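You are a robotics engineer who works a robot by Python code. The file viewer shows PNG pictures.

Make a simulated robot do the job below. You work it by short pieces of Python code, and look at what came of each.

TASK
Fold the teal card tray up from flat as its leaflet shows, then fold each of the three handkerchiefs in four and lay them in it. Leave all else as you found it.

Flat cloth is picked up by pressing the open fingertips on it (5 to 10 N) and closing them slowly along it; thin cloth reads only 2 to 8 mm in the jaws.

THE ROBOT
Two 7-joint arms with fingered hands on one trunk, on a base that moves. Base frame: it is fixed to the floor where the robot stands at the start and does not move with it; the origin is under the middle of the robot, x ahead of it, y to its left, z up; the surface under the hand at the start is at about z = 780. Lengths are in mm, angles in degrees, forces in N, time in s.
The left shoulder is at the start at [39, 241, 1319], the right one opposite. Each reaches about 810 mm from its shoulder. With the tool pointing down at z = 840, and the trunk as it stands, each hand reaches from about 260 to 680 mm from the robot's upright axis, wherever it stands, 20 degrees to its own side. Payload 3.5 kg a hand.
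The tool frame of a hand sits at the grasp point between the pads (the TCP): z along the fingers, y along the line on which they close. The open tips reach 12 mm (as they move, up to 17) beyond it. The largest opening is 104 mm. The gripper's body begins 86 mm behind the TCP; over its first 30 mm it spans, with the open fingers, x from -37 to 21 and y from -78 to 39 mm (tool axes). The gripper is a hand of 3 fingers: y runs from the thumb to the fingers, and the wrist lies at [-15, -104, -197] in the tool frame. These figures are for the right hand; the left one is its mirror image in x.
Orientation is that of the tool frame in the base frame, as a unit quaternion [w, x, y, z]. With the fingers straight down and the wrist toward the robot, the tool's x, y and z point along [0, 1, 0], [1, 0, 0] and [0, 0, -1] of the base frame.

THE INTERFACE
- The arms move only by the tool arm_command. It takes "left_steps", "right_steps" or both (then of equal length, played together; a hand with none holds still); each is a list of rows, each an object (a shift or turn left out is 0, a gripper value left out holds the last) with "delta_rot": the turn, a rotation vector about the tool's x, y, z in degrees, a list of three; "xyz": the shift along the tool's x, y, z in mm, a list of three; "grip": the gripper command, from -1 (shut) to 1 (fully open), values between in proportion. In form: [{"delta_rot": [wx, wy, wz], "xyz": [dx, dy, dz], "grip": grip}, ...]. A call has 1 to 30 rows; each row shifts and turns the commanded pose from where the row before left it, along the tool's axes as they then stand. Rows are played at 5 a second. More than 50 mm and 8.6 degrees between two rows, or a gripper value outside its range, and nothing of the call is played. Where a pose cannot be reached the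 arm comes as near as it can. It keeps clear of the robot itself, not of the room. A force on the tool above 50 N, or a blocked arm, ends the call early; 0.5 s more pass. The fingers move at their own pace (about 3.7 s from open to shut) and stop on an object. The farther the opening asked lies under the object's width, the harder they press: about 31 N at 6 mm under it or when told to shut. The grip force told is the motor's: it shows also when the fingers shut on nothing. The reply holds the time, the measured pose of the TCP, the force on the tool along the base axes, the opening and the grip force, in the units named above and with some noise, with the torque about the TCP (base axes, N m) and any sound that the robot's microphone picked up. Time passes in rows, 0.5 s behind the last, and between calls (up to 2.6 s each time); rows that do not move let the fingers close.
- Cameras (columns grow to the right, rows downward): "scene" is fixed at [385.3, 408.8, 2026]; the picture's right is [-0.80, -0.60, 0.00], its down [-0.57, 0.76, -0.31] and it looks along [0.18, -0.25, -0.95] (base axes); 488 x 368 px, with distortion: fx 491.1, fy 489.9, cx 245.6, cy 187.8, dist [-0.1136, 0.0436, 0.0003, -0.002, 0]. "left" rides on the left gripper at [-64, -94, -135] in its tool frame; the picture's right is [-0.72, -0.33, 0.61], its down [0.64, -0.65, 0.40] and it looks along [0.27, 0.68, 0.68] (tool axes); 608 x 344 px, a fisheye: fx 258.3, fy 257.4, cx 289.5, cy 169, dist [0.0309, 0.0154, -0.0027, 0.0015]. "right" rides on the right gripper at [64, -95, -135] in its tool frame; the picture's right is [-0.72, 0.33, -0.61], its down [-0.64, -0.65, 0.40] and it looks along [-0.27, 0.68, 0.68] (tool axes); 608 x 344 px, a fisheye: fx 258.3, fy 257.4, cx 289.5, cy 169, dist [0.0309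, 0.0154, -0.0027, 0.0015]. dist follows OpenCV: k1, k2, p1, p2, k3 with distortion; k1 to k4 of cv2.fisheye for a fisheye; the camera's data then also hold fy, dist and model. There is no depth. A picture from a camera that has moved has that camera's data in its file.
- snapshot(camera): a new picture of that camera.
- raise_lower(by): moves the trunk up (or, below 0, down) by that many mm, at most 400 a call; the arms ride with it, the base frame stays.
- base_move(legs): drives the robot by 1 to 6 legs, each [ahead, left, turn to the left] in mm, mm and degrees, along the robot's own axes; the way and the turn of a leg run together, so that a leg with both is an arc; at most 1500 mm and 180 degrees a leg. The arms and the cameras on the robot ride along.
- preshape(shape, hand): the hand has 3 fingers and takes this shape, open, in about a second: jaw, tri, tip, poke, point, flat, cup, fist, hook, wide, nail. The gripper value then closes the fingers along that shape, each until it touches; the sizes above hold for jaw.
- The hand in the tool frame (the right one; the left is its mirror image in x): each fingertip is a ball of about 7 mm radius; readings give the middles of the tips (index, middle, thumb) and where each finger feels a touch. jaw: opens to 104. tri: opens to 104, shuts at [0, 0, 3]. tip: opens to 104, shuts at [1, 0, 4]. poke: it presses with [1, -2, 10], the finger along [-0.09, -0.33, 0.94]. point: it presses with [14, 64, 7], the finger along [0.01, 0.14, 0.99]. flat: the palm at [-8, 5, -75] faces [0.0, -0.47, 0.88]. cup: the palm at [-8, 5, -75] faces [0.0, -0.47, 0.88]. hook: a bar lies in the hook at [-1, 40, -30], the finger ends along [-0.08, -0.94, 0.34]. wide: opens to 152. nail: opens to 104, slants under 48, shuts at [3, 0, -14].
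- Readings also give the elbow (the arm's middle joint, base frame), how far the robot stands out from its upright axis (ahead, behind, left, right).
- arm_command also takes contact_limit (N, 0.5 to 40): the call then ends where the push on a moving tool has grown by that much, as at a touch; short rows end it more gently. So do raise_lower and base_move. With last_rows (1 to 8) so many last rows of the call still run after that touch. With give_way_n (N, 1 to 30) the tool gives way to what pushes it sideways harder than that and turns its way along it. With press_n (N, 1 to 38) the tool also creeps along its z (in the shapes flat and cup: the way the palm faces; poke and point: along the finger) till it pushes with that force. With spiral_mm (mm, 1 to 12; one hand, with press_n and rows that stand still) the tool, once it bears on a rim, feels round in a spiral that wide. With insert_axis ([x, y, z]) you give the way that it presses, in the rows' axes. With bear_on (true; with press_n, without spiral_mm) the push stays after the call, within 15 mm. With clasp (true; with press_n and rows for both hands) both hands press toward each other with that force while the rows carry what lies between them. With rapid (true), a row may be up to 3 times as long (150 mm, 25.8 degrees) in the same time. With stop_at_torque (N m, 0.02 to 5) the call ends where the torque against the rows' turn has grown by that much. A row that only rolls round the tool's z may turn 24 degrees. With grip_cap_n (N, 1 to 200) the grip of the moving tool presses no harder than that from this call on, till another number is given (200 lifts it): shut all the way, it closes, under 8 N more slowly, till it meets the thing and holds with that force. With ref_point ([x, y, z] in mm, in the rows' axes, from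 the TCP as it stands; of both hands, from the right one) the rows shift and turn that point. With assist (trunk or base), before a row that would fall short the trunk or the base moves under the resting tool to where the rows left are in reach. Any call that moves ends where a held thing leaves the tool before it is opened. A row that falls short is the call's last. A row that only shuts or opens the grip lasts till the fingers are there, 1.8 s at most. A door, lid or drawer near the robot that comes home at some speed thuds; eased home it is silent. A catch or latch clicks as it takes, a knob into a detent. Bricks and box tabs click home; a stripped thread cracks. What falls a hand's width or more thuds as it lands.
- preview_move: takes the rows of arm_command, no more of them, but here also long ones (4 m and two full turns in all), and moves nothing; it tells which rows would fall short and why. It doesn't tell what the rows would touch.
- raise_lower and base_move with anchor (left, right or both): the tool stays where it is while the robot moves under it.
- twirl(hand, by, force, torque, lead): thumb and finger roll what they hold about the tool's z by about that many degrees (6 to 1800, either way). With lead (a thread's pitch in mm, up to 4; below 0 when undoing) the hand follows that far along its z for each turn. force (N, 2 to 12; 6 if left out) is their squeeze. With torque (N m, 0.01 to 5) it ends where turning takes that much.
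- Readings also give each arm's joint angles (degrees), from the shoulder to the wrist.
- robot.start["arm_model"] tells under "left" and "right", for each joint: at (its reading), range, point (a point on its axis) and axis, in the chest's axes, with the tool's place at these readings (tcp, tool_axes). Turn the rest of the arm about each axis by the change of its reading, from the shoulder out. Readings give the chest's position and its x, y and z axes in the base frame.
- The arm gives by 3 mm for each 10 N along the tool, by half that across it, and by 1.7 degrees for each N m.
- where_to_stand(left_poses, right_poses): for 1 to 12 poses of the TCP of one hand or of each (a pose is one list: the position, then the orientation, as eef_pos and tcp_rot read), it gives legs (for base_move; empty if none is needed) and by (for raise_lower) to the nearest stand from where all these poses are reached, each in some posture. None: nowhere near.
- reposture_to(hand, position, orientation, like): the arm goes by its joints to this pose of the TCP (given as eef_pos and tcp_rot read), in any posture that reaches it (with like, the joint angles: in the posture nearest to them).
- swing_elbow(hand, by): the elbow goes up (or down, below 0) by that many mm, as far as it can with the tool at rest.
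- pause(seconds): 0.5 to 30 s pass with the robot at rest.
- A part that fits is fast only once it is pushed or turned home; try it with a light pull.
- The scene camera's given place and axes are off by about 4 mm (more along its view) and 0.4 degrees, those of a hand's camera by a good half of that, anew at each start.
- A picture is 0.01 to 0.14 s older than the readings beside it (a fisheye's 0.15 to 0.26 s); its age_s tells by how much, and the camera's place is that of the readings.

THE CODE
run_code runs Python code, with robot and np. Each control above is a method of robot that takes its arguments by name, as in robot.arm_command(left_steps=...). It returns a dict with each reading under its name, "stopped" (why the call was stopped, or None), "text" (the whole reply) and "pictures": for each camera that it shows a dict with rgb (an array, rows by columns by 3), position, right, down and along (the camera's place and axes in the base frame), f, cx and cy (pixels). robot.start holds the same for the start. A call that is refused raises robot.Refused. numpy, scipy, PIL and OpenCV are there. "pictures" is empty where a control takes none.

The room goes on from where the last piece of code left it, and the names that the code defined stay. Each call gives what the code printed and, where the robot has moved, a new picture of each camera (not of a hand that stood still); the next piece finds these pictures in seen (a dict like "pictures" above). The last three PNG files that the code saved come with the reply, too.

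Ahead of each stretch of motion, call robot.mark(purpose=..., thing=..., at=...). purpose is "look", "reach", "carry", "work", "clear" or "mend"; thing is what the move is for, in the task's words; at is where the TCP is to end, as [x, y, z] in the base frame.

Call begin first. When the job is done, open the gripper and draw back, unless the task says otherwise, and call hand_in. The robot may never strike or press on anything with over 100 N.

Request:
begin()

```text
The code runs in /workdir/runs/start0.
time_s: 0.0
left_eef_pos: [312.4, 265.3, 948.5]
left_tcp_rot: [0.0, 0.707, 0.707, 0.0]
left_ft_force: [0.0, 0.0, 0.0]
left_torque: [0.0, 0.0, 0.0]
left_finger_gap: 103.7
left_grip_force: 0.1
left_shape: jaw
left_fingertips: [[-5.7, 58.1, 2.5], [10.4, 58.8, 3.9], [0.2, -59.5, 1.7]]
left_joint angles: [-20.2, 28.5, -2.4, 141.8, 11.8, -78.4, 24.0]
left_elbow: [-39.0, 383.0, 1064.0]
right_eef_pos: [459.1, -110.1, 978.9]
right_tcp_rot: [-0.001, 0.706, 0.708, -0.001]
right_ft_force: [0.0, 0.0, 0.0]
right_torque: [0.0, 0.0, 0.0]
right_finger_gap: 103.6
right_grip_force: 0.0
right_shape: jaw
right_fingertips: [[6.6, 57.7, 3.2], [-11.0, 59.0, 3.6], [0.5, -59.6, 1.8]]
right_joint angles: [28.8, 18.6, -41.1, 113.9, 6.3, -93.1, 44.4]
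right_elbow: [186.0, -319.0, 1066.0]
trunk travel left (down, up): [-415.0, 339.0]
robot x, y, heading: [-3.0, -2.9, -0.0]
stands out: [540.0, 240.0, 450.0, 390.0]
chest position: [19.5, -0.0, 1320.5]
chest axes: [[0.9985, 0.0, -0.0542], [0.0, 1.0, 0.0], [0.0542, 0.0, 0.9985]]
at 0 s; pictures: scene, right, left
```

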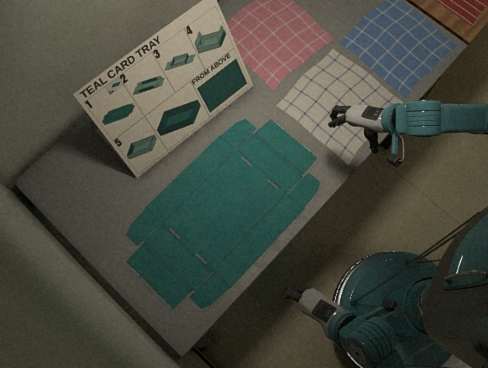

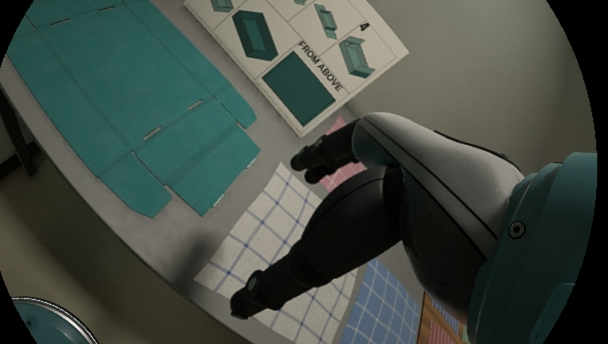

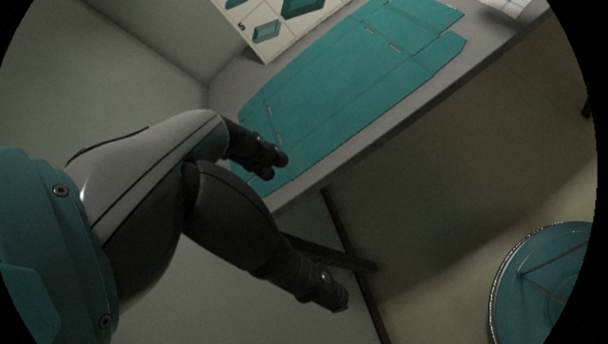

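```python
import cv2, numpy as np, os
from PIL import Image
print(os.getcwd(), os.listdir('.'))
st=robot.start
print(st.keys())
for k,p in st['pictures'].items():
    print(k,{a:(b if a!='rgb' else b.shape) for a,b in p.items()})
print(st['arm_model'])
def up(img,box,s,name):
    x0,y0,x1,y1=box
    c=img[y0:y1,x0:x1]
    c=cv2.resize(c,None,fx=s,fy=s,interpolation=cv2.INTER_CUBIC)
    Image.fromarray(c).save(name)
sc=st['pictures']['scene']['rgb']
up(sc,(60,0,270,190),6,'a.png')
up(sc,(110,100,340,320),5,'b.png')
up(st['pictures']['right']['rgb'],(160,0,430,150),5,'c.png')
```

```text
/workdir/runs/start0 ['now.json', '.link', '.new', '.mark', '.shown', 'printed.txt', 'pics']
dict_keys(['stopped', 'text', 'time_s', 'left_eef_pos', 'left_tcp_rot', 'left_ft_force', 'left_torque', 'left_finger_gap', 'left_grip_force', 'left_shape', 'left_fingertips', 'left_joint angles', 'left_elbow', 'right_eef_pos', 'right_tcp_rot', 'right_ft_force', 'right_torque', 'right_finger_gap', 'right_grip_force', 'right_shape', 'right_fingertips', 'right_joint angles', 'right_elbow', 'trunk travel left (down, up)', 'robot x, y, heading', 'stands out', 'chest position', 'chest axes', 'pictures', 'arm_model'])
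scene {'position': array([ 385.3,  408.8, 2026. ]), 'right': array([-0.8022, -0.597 ,  0.    ]), 'down': array([-0.5678,  0.7629, -0.3094]), 'along': array([ 0.1847, -0.2482, -0.9509]), 'f': 491.1, 'cx': 245.6, 'cy': 187.8, 'fy': 489.9, 'dist': array([-0.1136,  0.0436,  0.0003, -0.002 ,  0.    ]), 'model': 'radial', 'age_s': 0.075, 'rgb': (368, 488, 3)}
right {'position': array([ 365.2,  -46.5, 1115.5]), 'right': array([ 0.3287, -0.7191,  0.6123]), 'down': array([-0.6516, -0.6419, -0.4042]), 'along': array([ 0.6837, -0.2661, -0.6795]), 'f': 258.3, 'cx': 289.5, 'cy': 169.0, 'fy': 257.4, 'dist': array([ 0.0309,  0.0154, -0.0027,  0.0015]), 'model': 'fisheye', 'age_s': 0.197, 'rgb': (344, 608, 3)}
left {'position': array([ 216.3,  200.4, 1084.4]), 'right': array([-0.3245, -0.7194, -0.6141]), 'down': array([-0.6535,  0.64  , -0.4044]), 'along': array([ 0.6838,  0.2701, -0.6778]), 'f': 258.3, 'cx': 289.5, 'cy': 169.0, 'fy': 257.4, 'dist': array([ 0.0309,  0.0154, -0.0027,  0.0015]), 'model': 'fisheye', 'age_s': 0.226, 'rgb': (344, 608, 3)}
{'left': {'at': [-20.17, 28.52, -2.41, 141.77, 11.77, -78.41, 23.97], 'range': [[-66.0, 170.0], [-23.0, 147.0], [-147.0, 147.0], [2.0, 144.0], [-164.0, 164.0], [-115.0, 115.0], [-172.0, 172.0]], 'point': [[20.0, 173.5, 0.0], [20.0, 240.5, 0.0], [-7.4, 283.7, -74.6], [-44.6, 383.4, -259.2], [43.5, 355.6, -244.4], [197.6, 280.3, -164.3], [233.1, 280.3, -206.4]], 'axis': [[0.0, -1.0, 0.0], [0.9387, 0.0, -0.3448], [0.3029, -0.4774, 0.8248], [-0.204, -0.8779, -0.4332], [-0.8141, 0.3979, -0.423], [-0.3106, -0.9138, -0.2619], [-0.6443, -0.0001, 0.7647]], 'slides': [False, False, False, False, False, False, False], 'tcp': [312.7, 265.2, -355.6], 'tool_axes': [[-0.0002, 1.0, 0.0], [0.9985, 0.0002, 0.0544], [0.0544, 0.0001, -0.9985]]}, 'right': {'at':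 [28.81, 18.6, -41.11, 113.89, 6.26, -93.09, 44.4], 'range': [[-66.0, 170.0], [-23.0, 147.0], [-147.0, 147.0], [2.0, 144.0], [-164.0, 164.0], [-115.0, 115.0], [-172.0, 172.0]], 'point': [[20.0, -173.5, 0.0], [20.0, -240.5, 0.0], [61.3, -269.4, -75.1], [179.6, -318.8, -245.3], [246.0, -257.7, -220.5], [342.8, -125.4, -125.8], [378.1, -125.3, -167.9]], 'axis': [[0.0, -1.0, 0.0], [-0.8762, 0.0, -0.4819], [0.4568, -0.319, -0.8304], [0.4603, -0.7141, 0.5275], [0.5111, 0.6989, 0.5003], [0.5366, -0.7141, 0.4495], [0.6429, 0.001, -0.7659]], 'slides': [False, False, False, False, False, False, False], 'tcp': [457.4, -110.1, -317.2], 'tool_axes': [[-0.001, 1.0, 0.0004], [0.9986, 0.001, 0.0525], [0.0525, 0.0005, -0.9986]]}}
at 0 s; pictures: a.png, b.png, c.png
```

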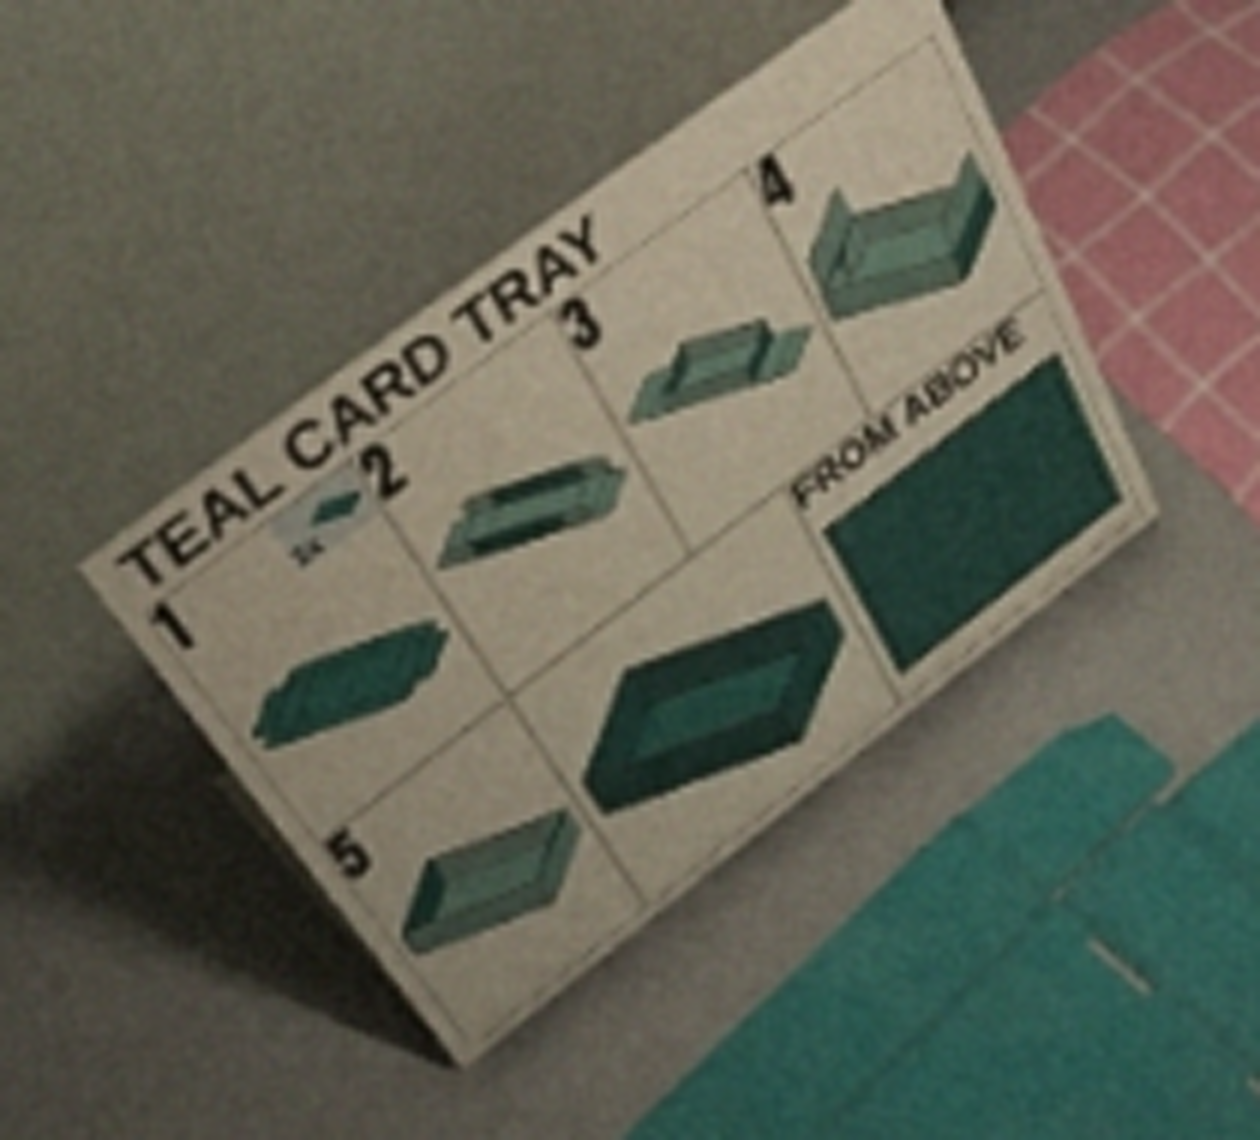

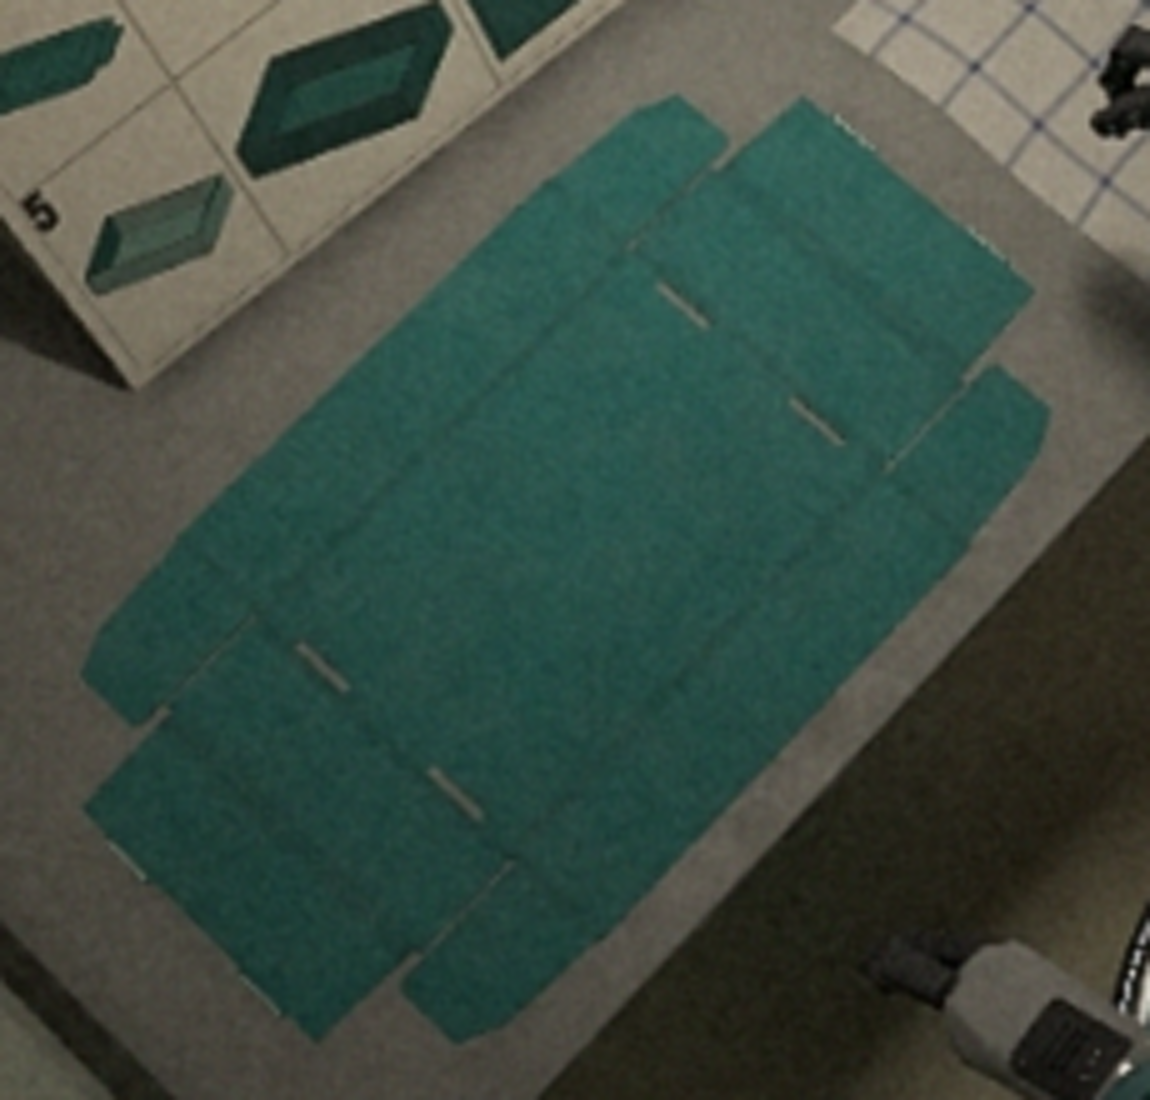

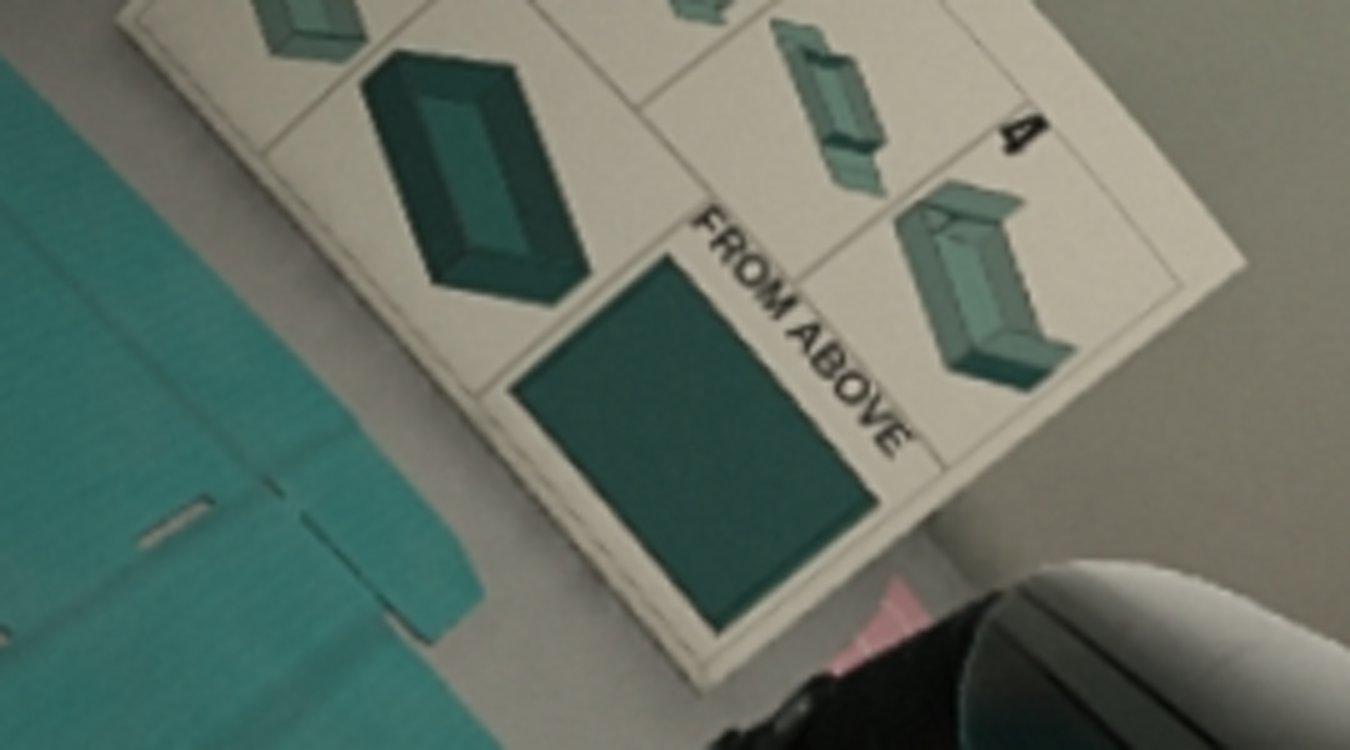

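```python
from scipy.spatial.transform import Rotation as Rot
def proj(c,P):
    P=np.atleast_2d(np.asarray(P,float))-c['position']
    x=P@c['right'];y=P@c['down'];z=P@c['along']
    d=c['dist']
    if c['model']=='fisheye':
        r=np.hypot(x,y);th=np.arctan2(r,z)
        td=th*(1+d[0]*th**2+d[1]*th**4+d[2]*th**6+d[3]*th**8)
        s=td/np.maximum(r,1e-9)
        u=x*s;v=y*s
    else:
        a=x/z;b=y/z;r2=a*a+b*b
        k=1+d[0]*r2+d[1]*r2**2+d[4]*r2**3
        u=a*k+2*d[2]*a*b+d[3]*(r2+2*a*a);v=b*k+d[2]*(r2+2*b*b)+2*d[3]*a*b
    return np.stack([c['f']*u+c['cx'],c['fy']*v+c['cy']],1)
def ray(c,uv):
    u=(uv[0]-c['cx'])/c['f'];v=(uv[1]-c['cy'])/c['fy'];d=c['dist']
    if c['model']=='fisheye':
        td=np.hypot(u,v);th=td
        for i in range(30): th=td/(1+d[0]*th**2+d[1]*th**4+d[2]*th**6+d[3]*th**8)
        s=np.sin(th)/max(td,1e-9); w=np.array([u*s,v*s,np.cos(th)])
    else:
        a,b=u,v
        for i in range(30):
            r2=a*a+b*b;k=1+d[0]*r2+d[1]*r2**2+d[4]*r2**3
            a,b=(u-2*d[2]*a*b-d[3]*(r2+2*a*a))/k,(v-d[2]*(r2+2*b*b)-2*d[3]*a*b)/k
        w=np.array([a,b,1.])
    w=w[0]*c['right']+w[1]*c['down']+w[2]*c['along']
    return w/np.linalg.norm(w)
def onz(c,uv,z=780):
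    r=ray(c,uv);return c['position']+r*(z-c['position'][2])/r[2]
def tri(*obs):
    A=np.zeros((3,3));b=np.zeros(3)
    for c,uv in obs:
        r=ray(c,uv);M=np.eye(3)-np.outer(r,r);A+=M;b+=M@c['position']
    p=np.linalg.solve(A,b)
    return p,[np.linalg.norm(np.cross(p-c['position'],ray(c,uv))) for c,uv in obs]
def snap(cam,n=1):
    acc=None
    for i in range(n):
        r=robot.snapshot(camera=cam);p=r['pictures'][cam]
        acc=p['rgb'].astype(float) if acc is None else acc+p['rgb']
    p=dict(p);p['rgb']=(acc/n).round().astype(np.uint8);p['flt']=acc/n
    return p
def top(c,xr,yr,s=2,z=780,name=None,grid=50,gain=1.5):
    # up = +x, left = +y
    xs=xr[1]-np.arange(int((xr[1]-xr[0])*s))/s; ys=yr[1]-np.arange(int((yr[1]-yr[0])*s))/s
    X,Y=np.meshgrid(xs,ys,indexing='ij')
    uv=proj(c,np.stack([X.ravel(),Y.ravel(),np.full(X.size,z)],1)).astype(np.float32)
    src=c.get('flt',c['rgb']).astype(np.float32)
    im=cv2.remap(src,uv[:,0].reshape(X.shape),uv[:,1].reshape(X.shape),cv2.INTER_CUBIC)
    im=np.clip(im*gain,0,255).astype(np.uint8).copy()
    if grid:
        ov=im.copy()
        for x in range(int(np.ceil(xr[0]/grid))*grid,xr[1],grid):
            r=int((xr[1]-x)*s);cv2.line(ov,(0,r),(im.shape[1],r),(255,255,0),1);cv2.putText(im,str(x),(2,r-2),0,0.45,(255,255,0),1);cv2.putText(ov,str(x),(2,r-2),0,0.45,(255,255,0),1)
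        for y in range(int(np.ceil(yr[0]/grid))*grid,yr[1],grid):
            q=int((yr[1]-y)*s);cv2.line(ov,(q,0),(q,im.shape[0]),(255,255,0),1);cv2.putText(im,str(y),(q+2,12),0,0.45,(255,255,0),1);cv2.putText(ov,str(y),(q+2,12),0,0.45,(255,255,0),1)
        im=cv2.addWeighted(ov,0.25,im,0.75,0)
    if name: Image.fromarray(im).save(name)
    return im
S0=snap('scene',10);R0=snap('right',6);L0=snap('left',6)
top(S0,(300,1000),(-650,750),1.1,name='a.png')
top(S0,(350,800),(0,650),2.3,name='b.png',gain=2)
top(R0,(350,800),(-100,550),2.3,name='c.png')
print(robot.snapshot(camera='scene')['text'])
```

```text
taken
at 0 s; pictures: a.png, b.png, c.png
```

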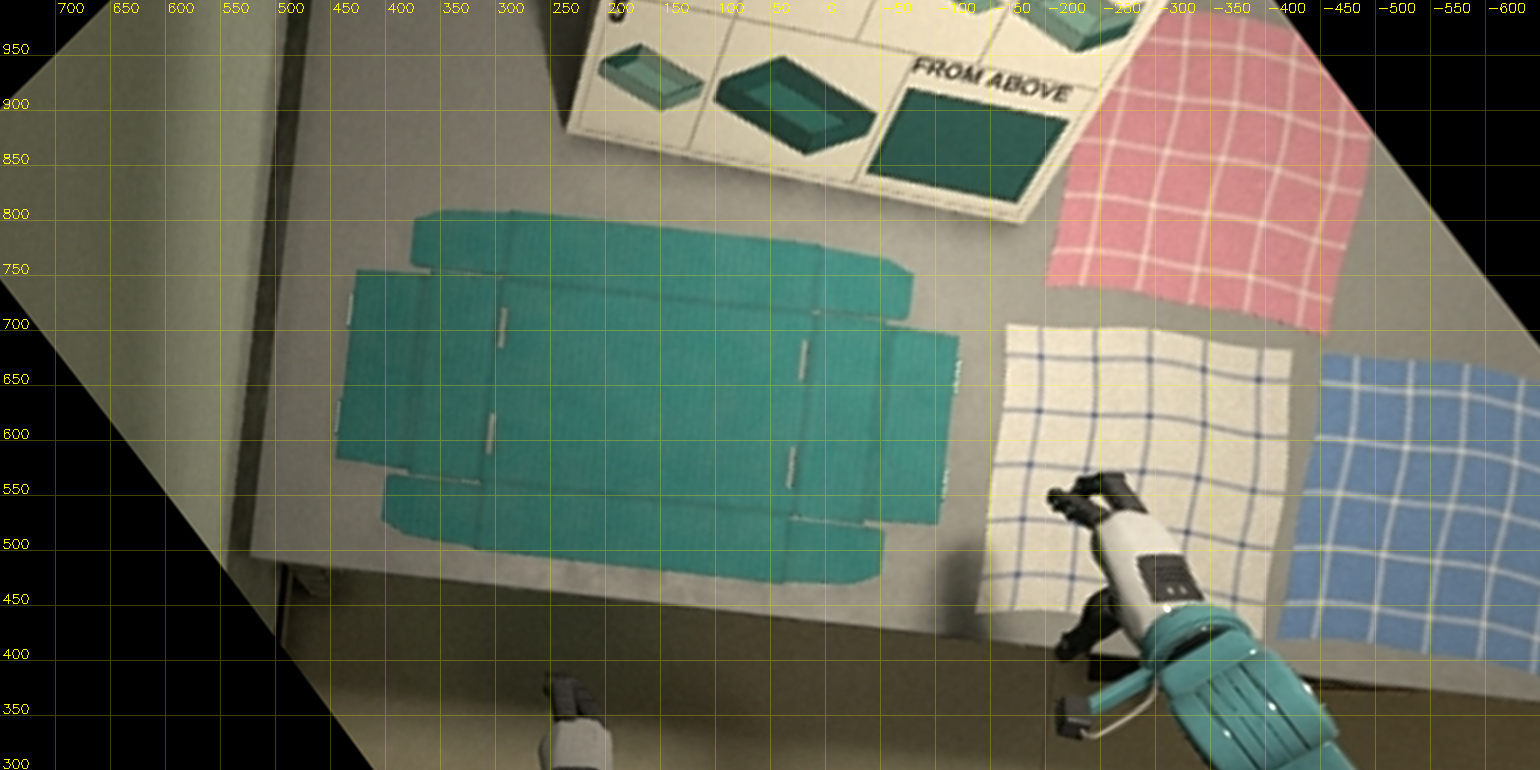

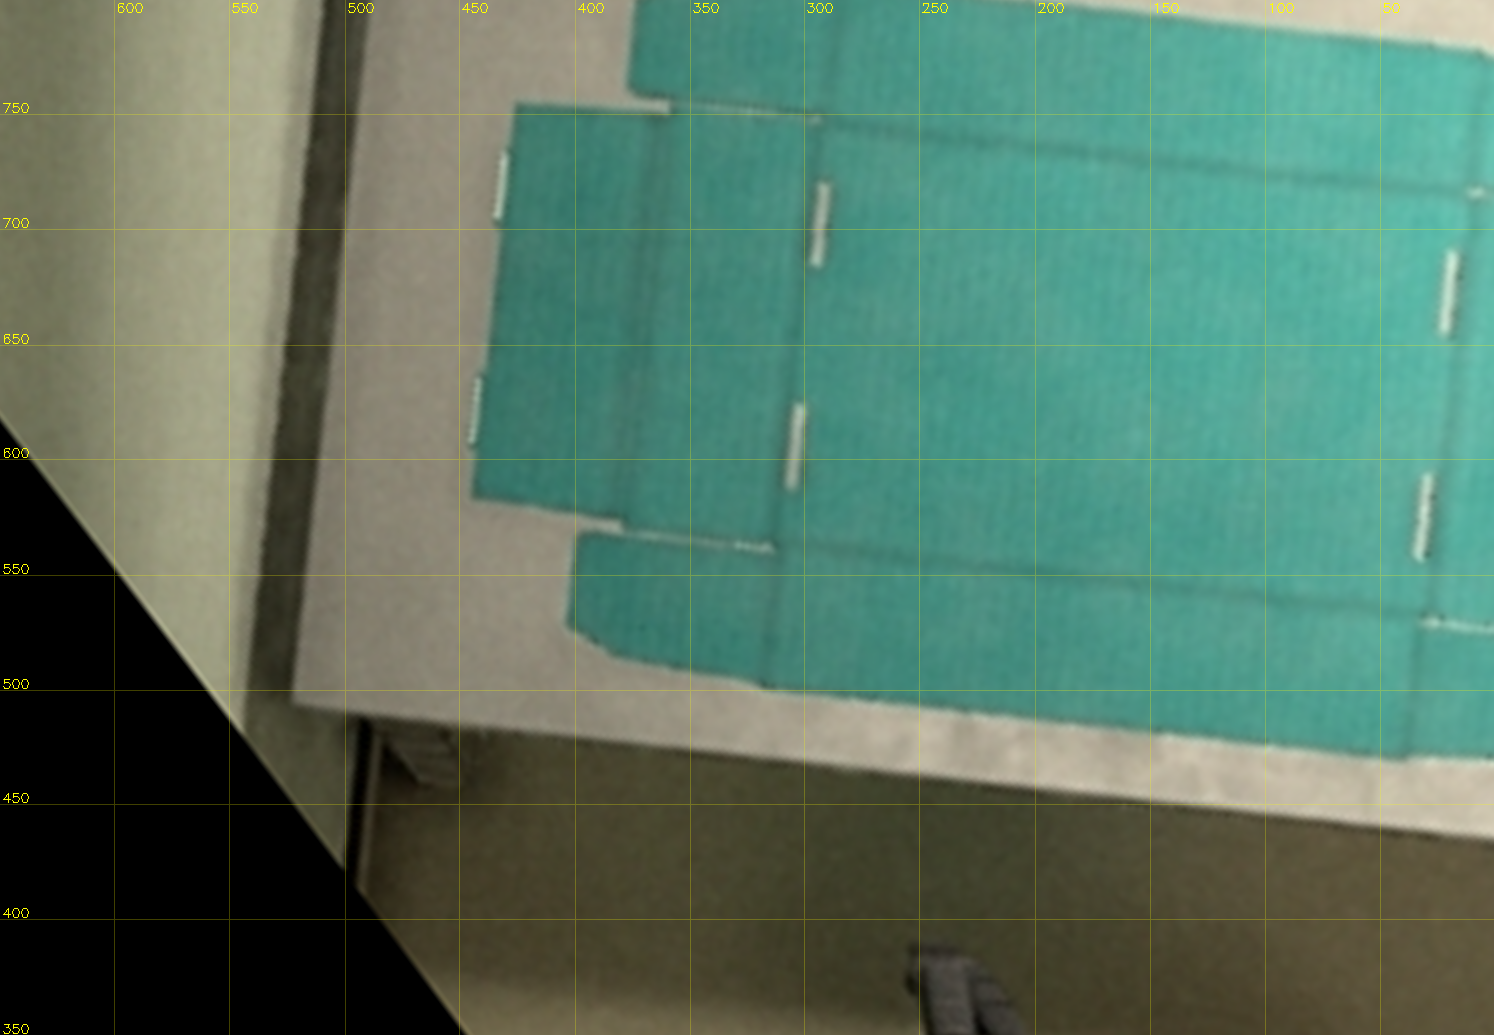

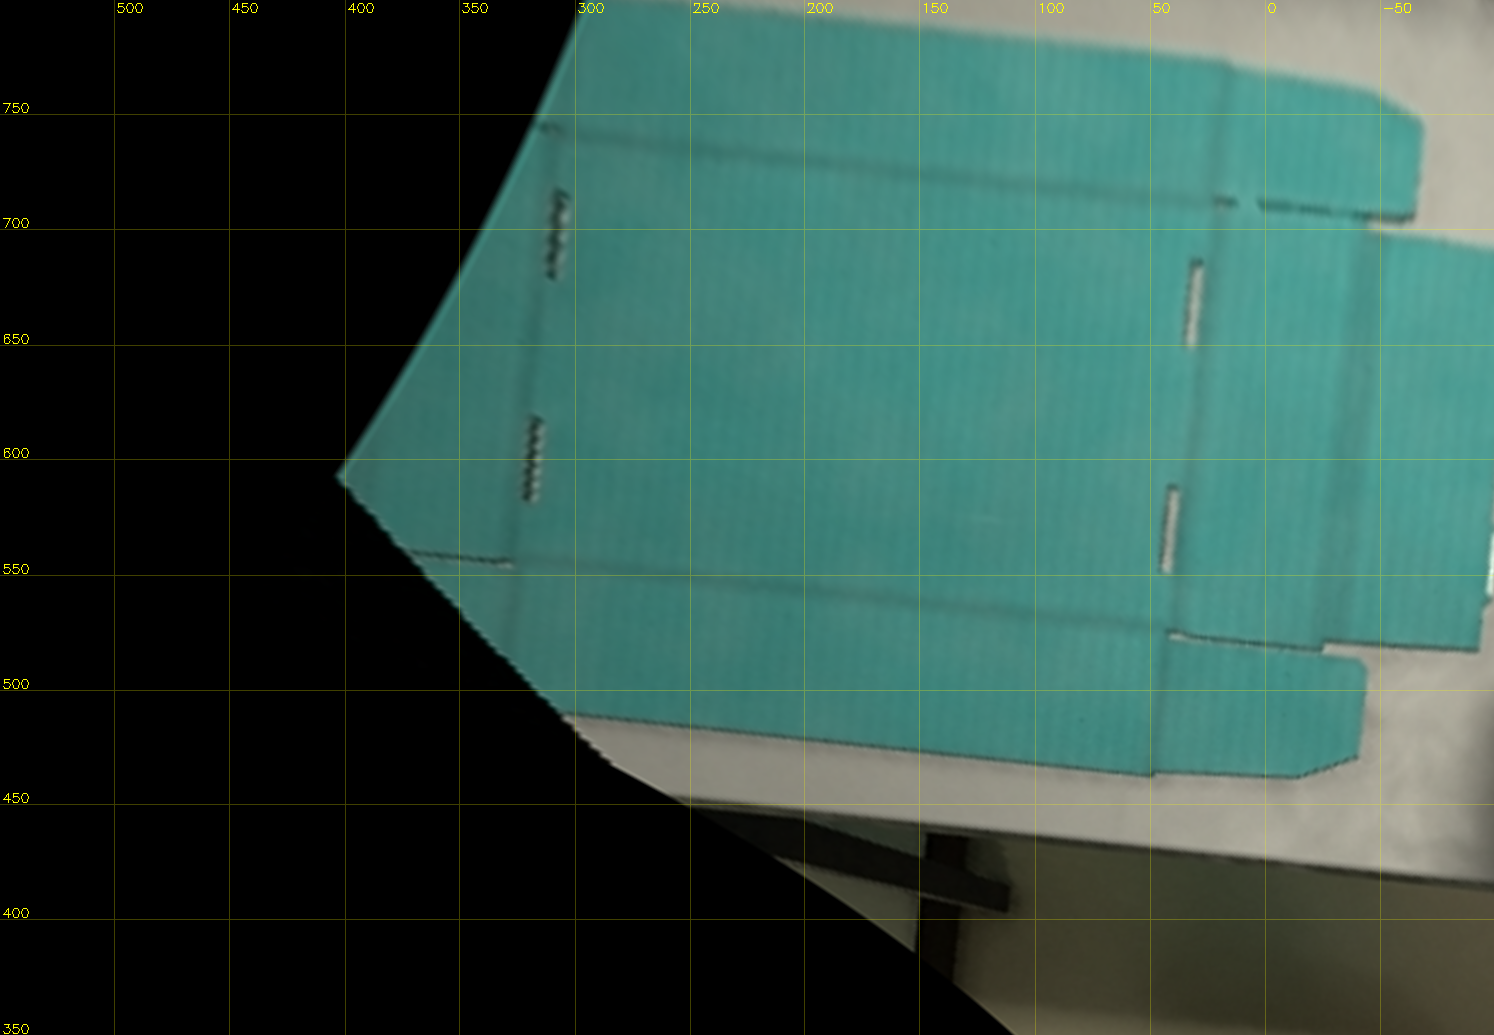

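```python
top(L0,(400,850),(-150,500),2.3,name='a.png')
# rectified leaflet
S1=snap('scene',20)
src=np.float32([[60+78/6,568/6],[60+925/6,-40/6],[60+1158/6,515/6],[60+463/6,1068/6]])
dst=np.float32([[20,20],[1480,20],[1480,1000],[20,1000]])
H=cv2.getPerspectiveTransform(src,dst)
im=cv2.warpPerspective(S1['flt'].astype(np.float32),H,(1500,1020),flags=cv2.INTER_LANCZOS4)
Image.fromarray(np.clip(im*1.6,0,255).astype(np.uint8)).save('b.png')
Image.fromarray(cv2.resize(np.clip(S1['flt']*1.5,0,255).astype(np.uint8),None,fx=3,fy=3,interpolation=cv2.INTER_CUBIC)).save('c.png')
```

```text
at 0 s; pictures: a.png, b.png, c.png
```

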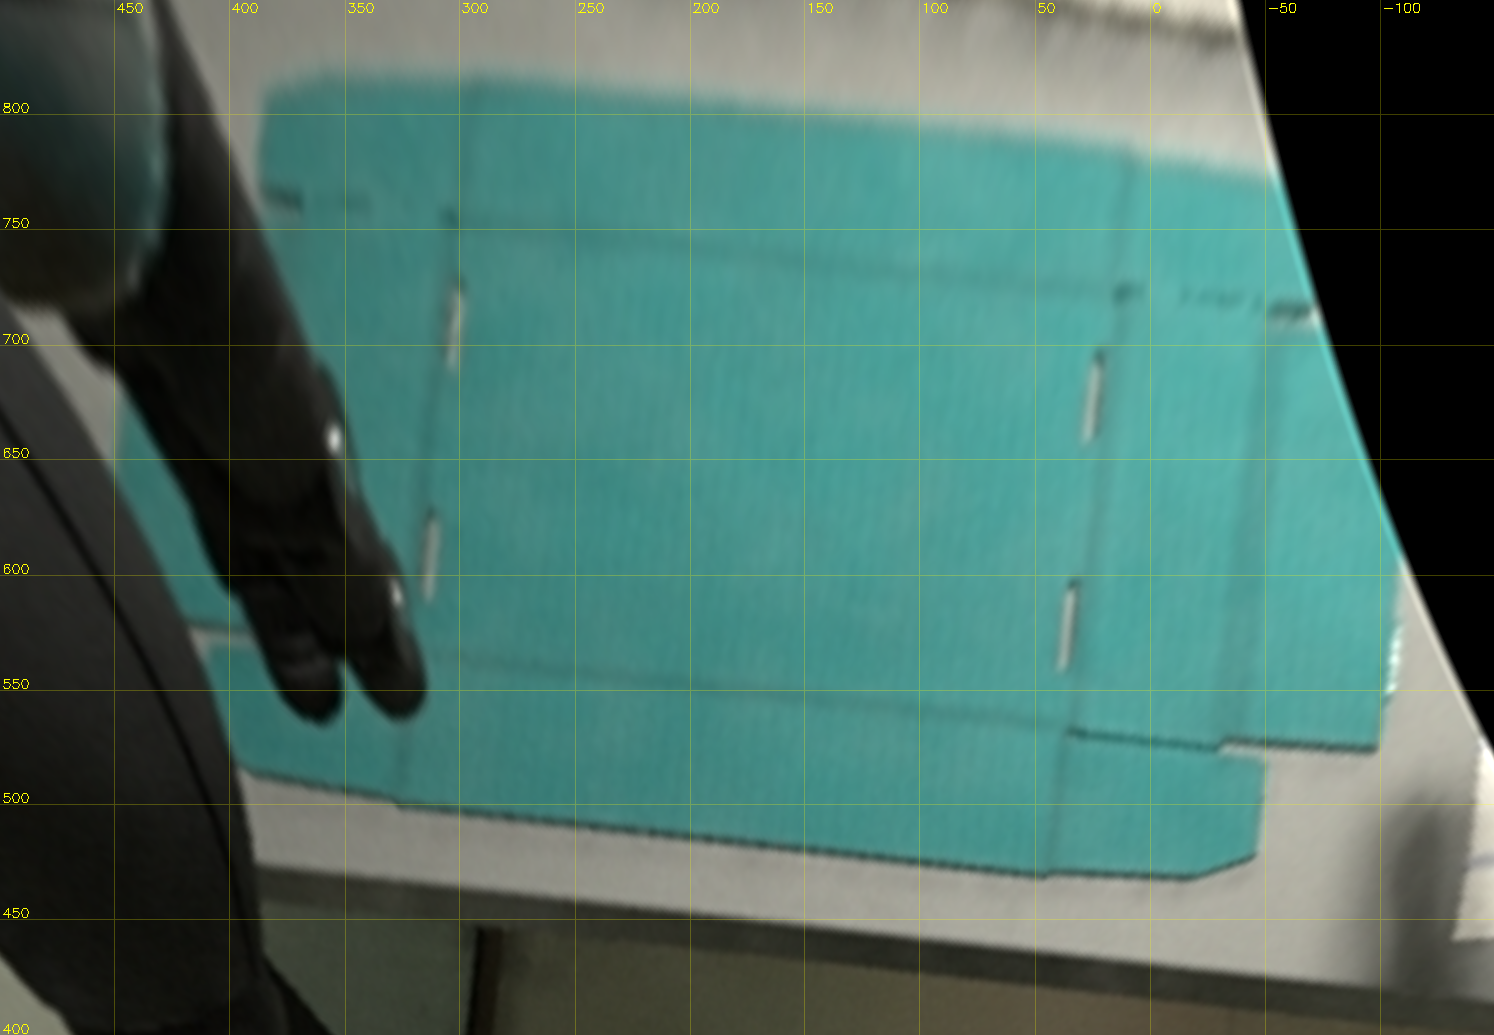

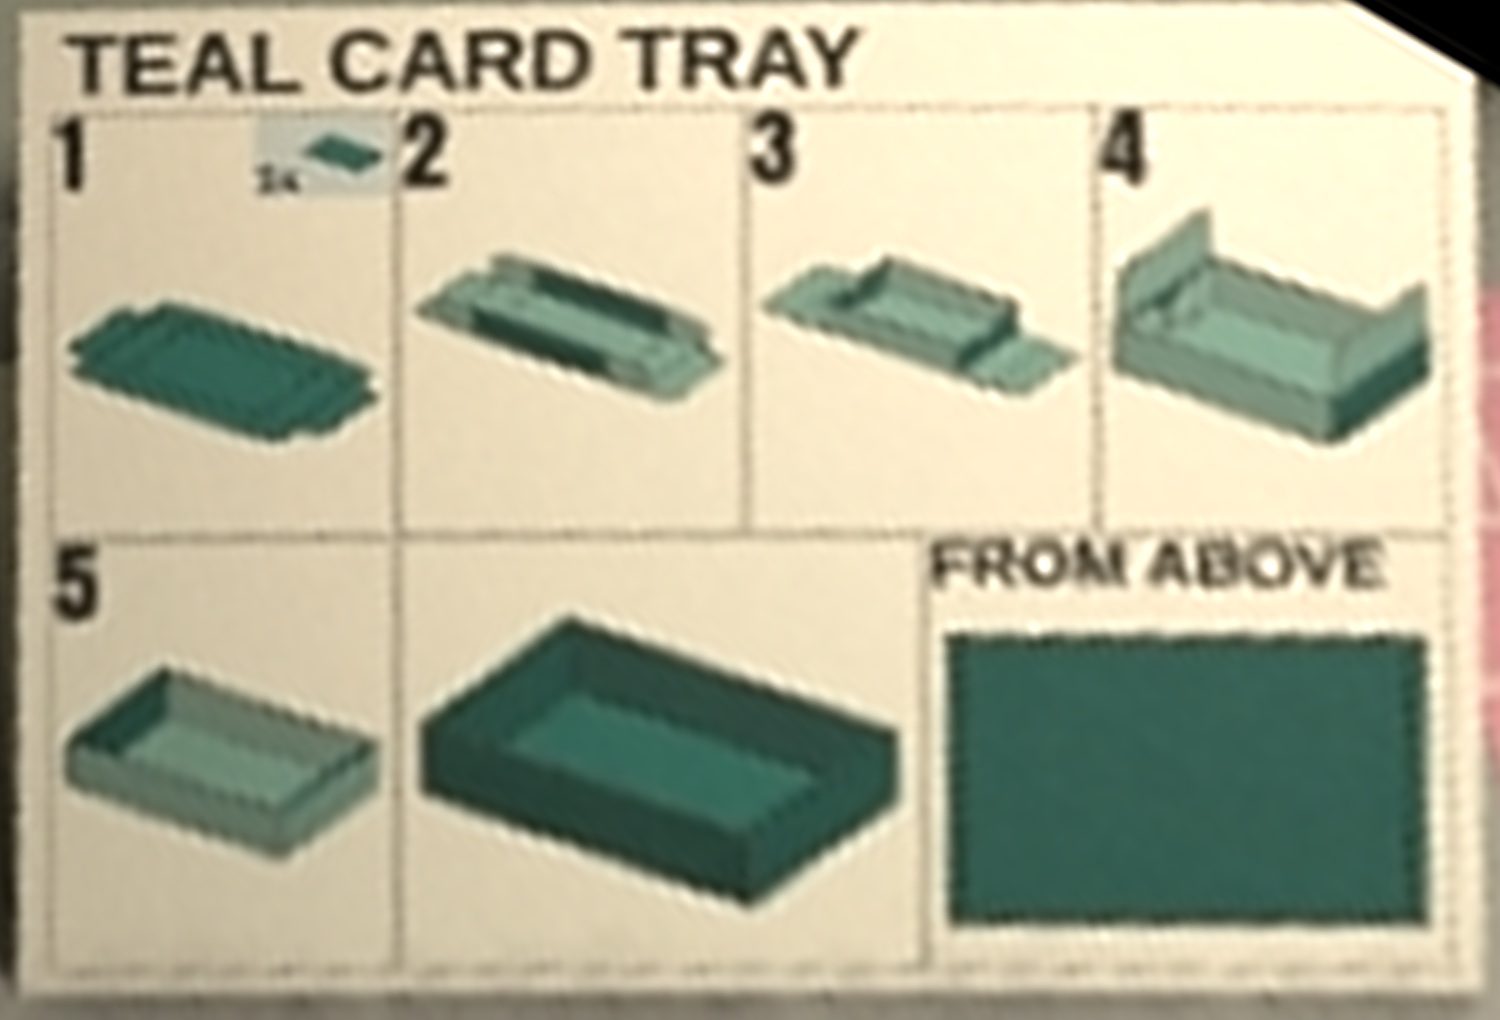

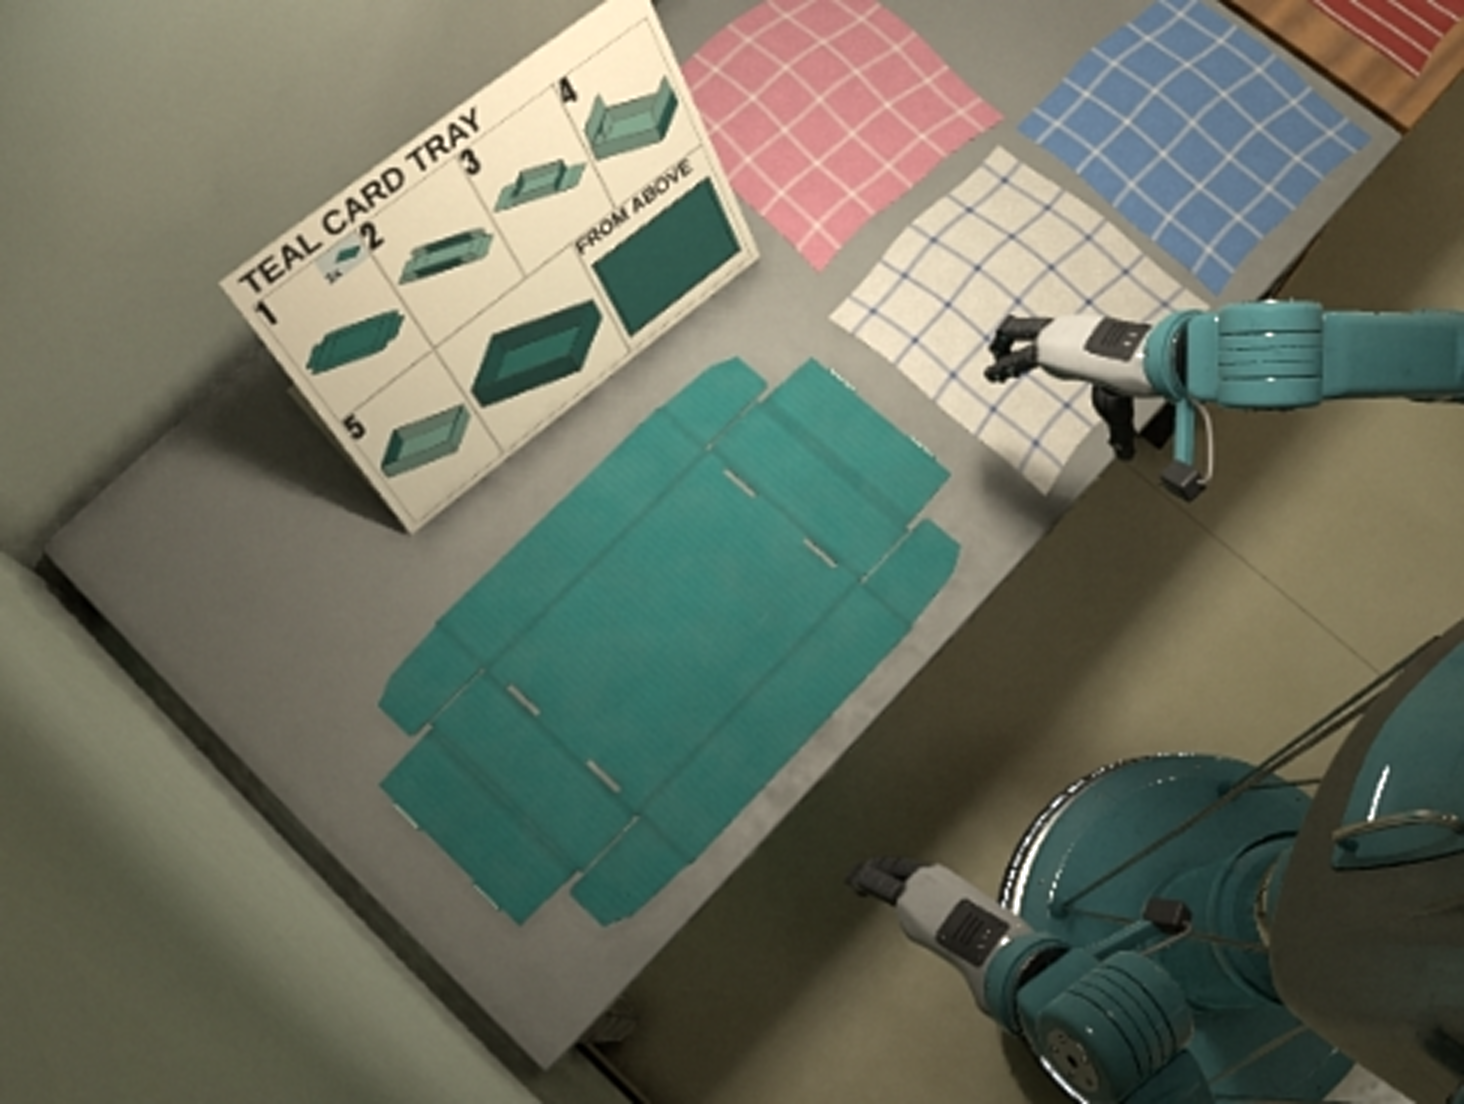

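```python
# picks in the top views (pixel -> world on z=780) 
def wS(px,py): return np.array([800-py/2.3,650-px/2.3,780])
def wR(px,py): return np.array([800-py/2.3,550-px/2.3,780])
def wL(px,py): return np.array([850-py/2.3,500-px/2.3,780])
F={'slotFL':(wS(820,224),wR(558,234),wL(455,326)),
'slotNL':(wS(795,446),wR(533,459),wL(431,557)),
'slotFR':(wS(1449,293),wR(1194,304),wL(1094,397)),
'slotNR':(wS(1424,517),wR(1170,528),wL(1068,626)),
'nwallR':(wS(1408,760),wR(1153,776),wL(1047,878)),
'fwallR':(wS(1483,50),wR(1231,61),wL(1134,148))}
for k,(a,b,c) in F.items():
    o=[(S0,proj(S0,a)[0]),(R0,proj(R0,b)[0]),(L0,proj(L0,c)[0])]
    print(k,'RL',*[np.round(x,1) for x in tri(o[1],o[2])],'all',*[np.round(x,1) for x in tri(*o)],'SR',tri(o[0],o[1])[0].round(1),'SL',tri(o[0],o[2])[0].round(1))
up(np.clip(R0['flt']*1.6,0,255).astype(np.uint8),(0,0,300,300),4,'a.png')
up(np.clip(L0['flt']*1.6,0,255).astype(np.uint8),(180,0,560,240),4,'b.png')
up(np.clip(R0['flt']*2.2,0,255).astype(np.uint8),(200,100,608,344),3.5,'c.png')
```

```text
slotFL RL [689.5 298.  790.3] [1.2 1.2] all [695.9 298.2 787.8] [6.  4.9 1.4] SR [695.7 297.2 788.4] SL [699.9 297.2 786.3]
slotNL RL [594.3 308.6 789.7] [0.7 0.7] all [599.6 308.6 787.6] [6.2 4.6 1.8] SR [599.5 307.3 789.1] SL [603.9 307.9 784.5]
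slotFR RL [661.1  29.6 789.3] [1.4 1.4] all [668.1  26.7 785.6] [5.6 5.2 1.1] SR [667.8  26.2 785.5] SL [672.1  23.7 783.8]
slotNR RL [566.5  39.9 788.2] [1.1 1.1] all [571.   37.3 786. ] [5.4 4.6 1.4] SR [570.1  36.7 787.9] SL [575.3  34.1 782.3]
nwallR RL [461.8  47.6 786.3] [1.2 1.2] all [465.   44.7 785.5] [6.5 4.7 2.6] SR [463.9  43.6 792.5] SL [470.5  40.  777.1]
fwallR RL [762.8  13.7 790.6] [1.6 1.6] all [773.7  10.9 785.1] [4.6 5.4 1.2] SR [774.5  10.7 782.9] SL [776.9   8.3 784.9]
at 0 s; pictures: a.png, b.png, c.png
```

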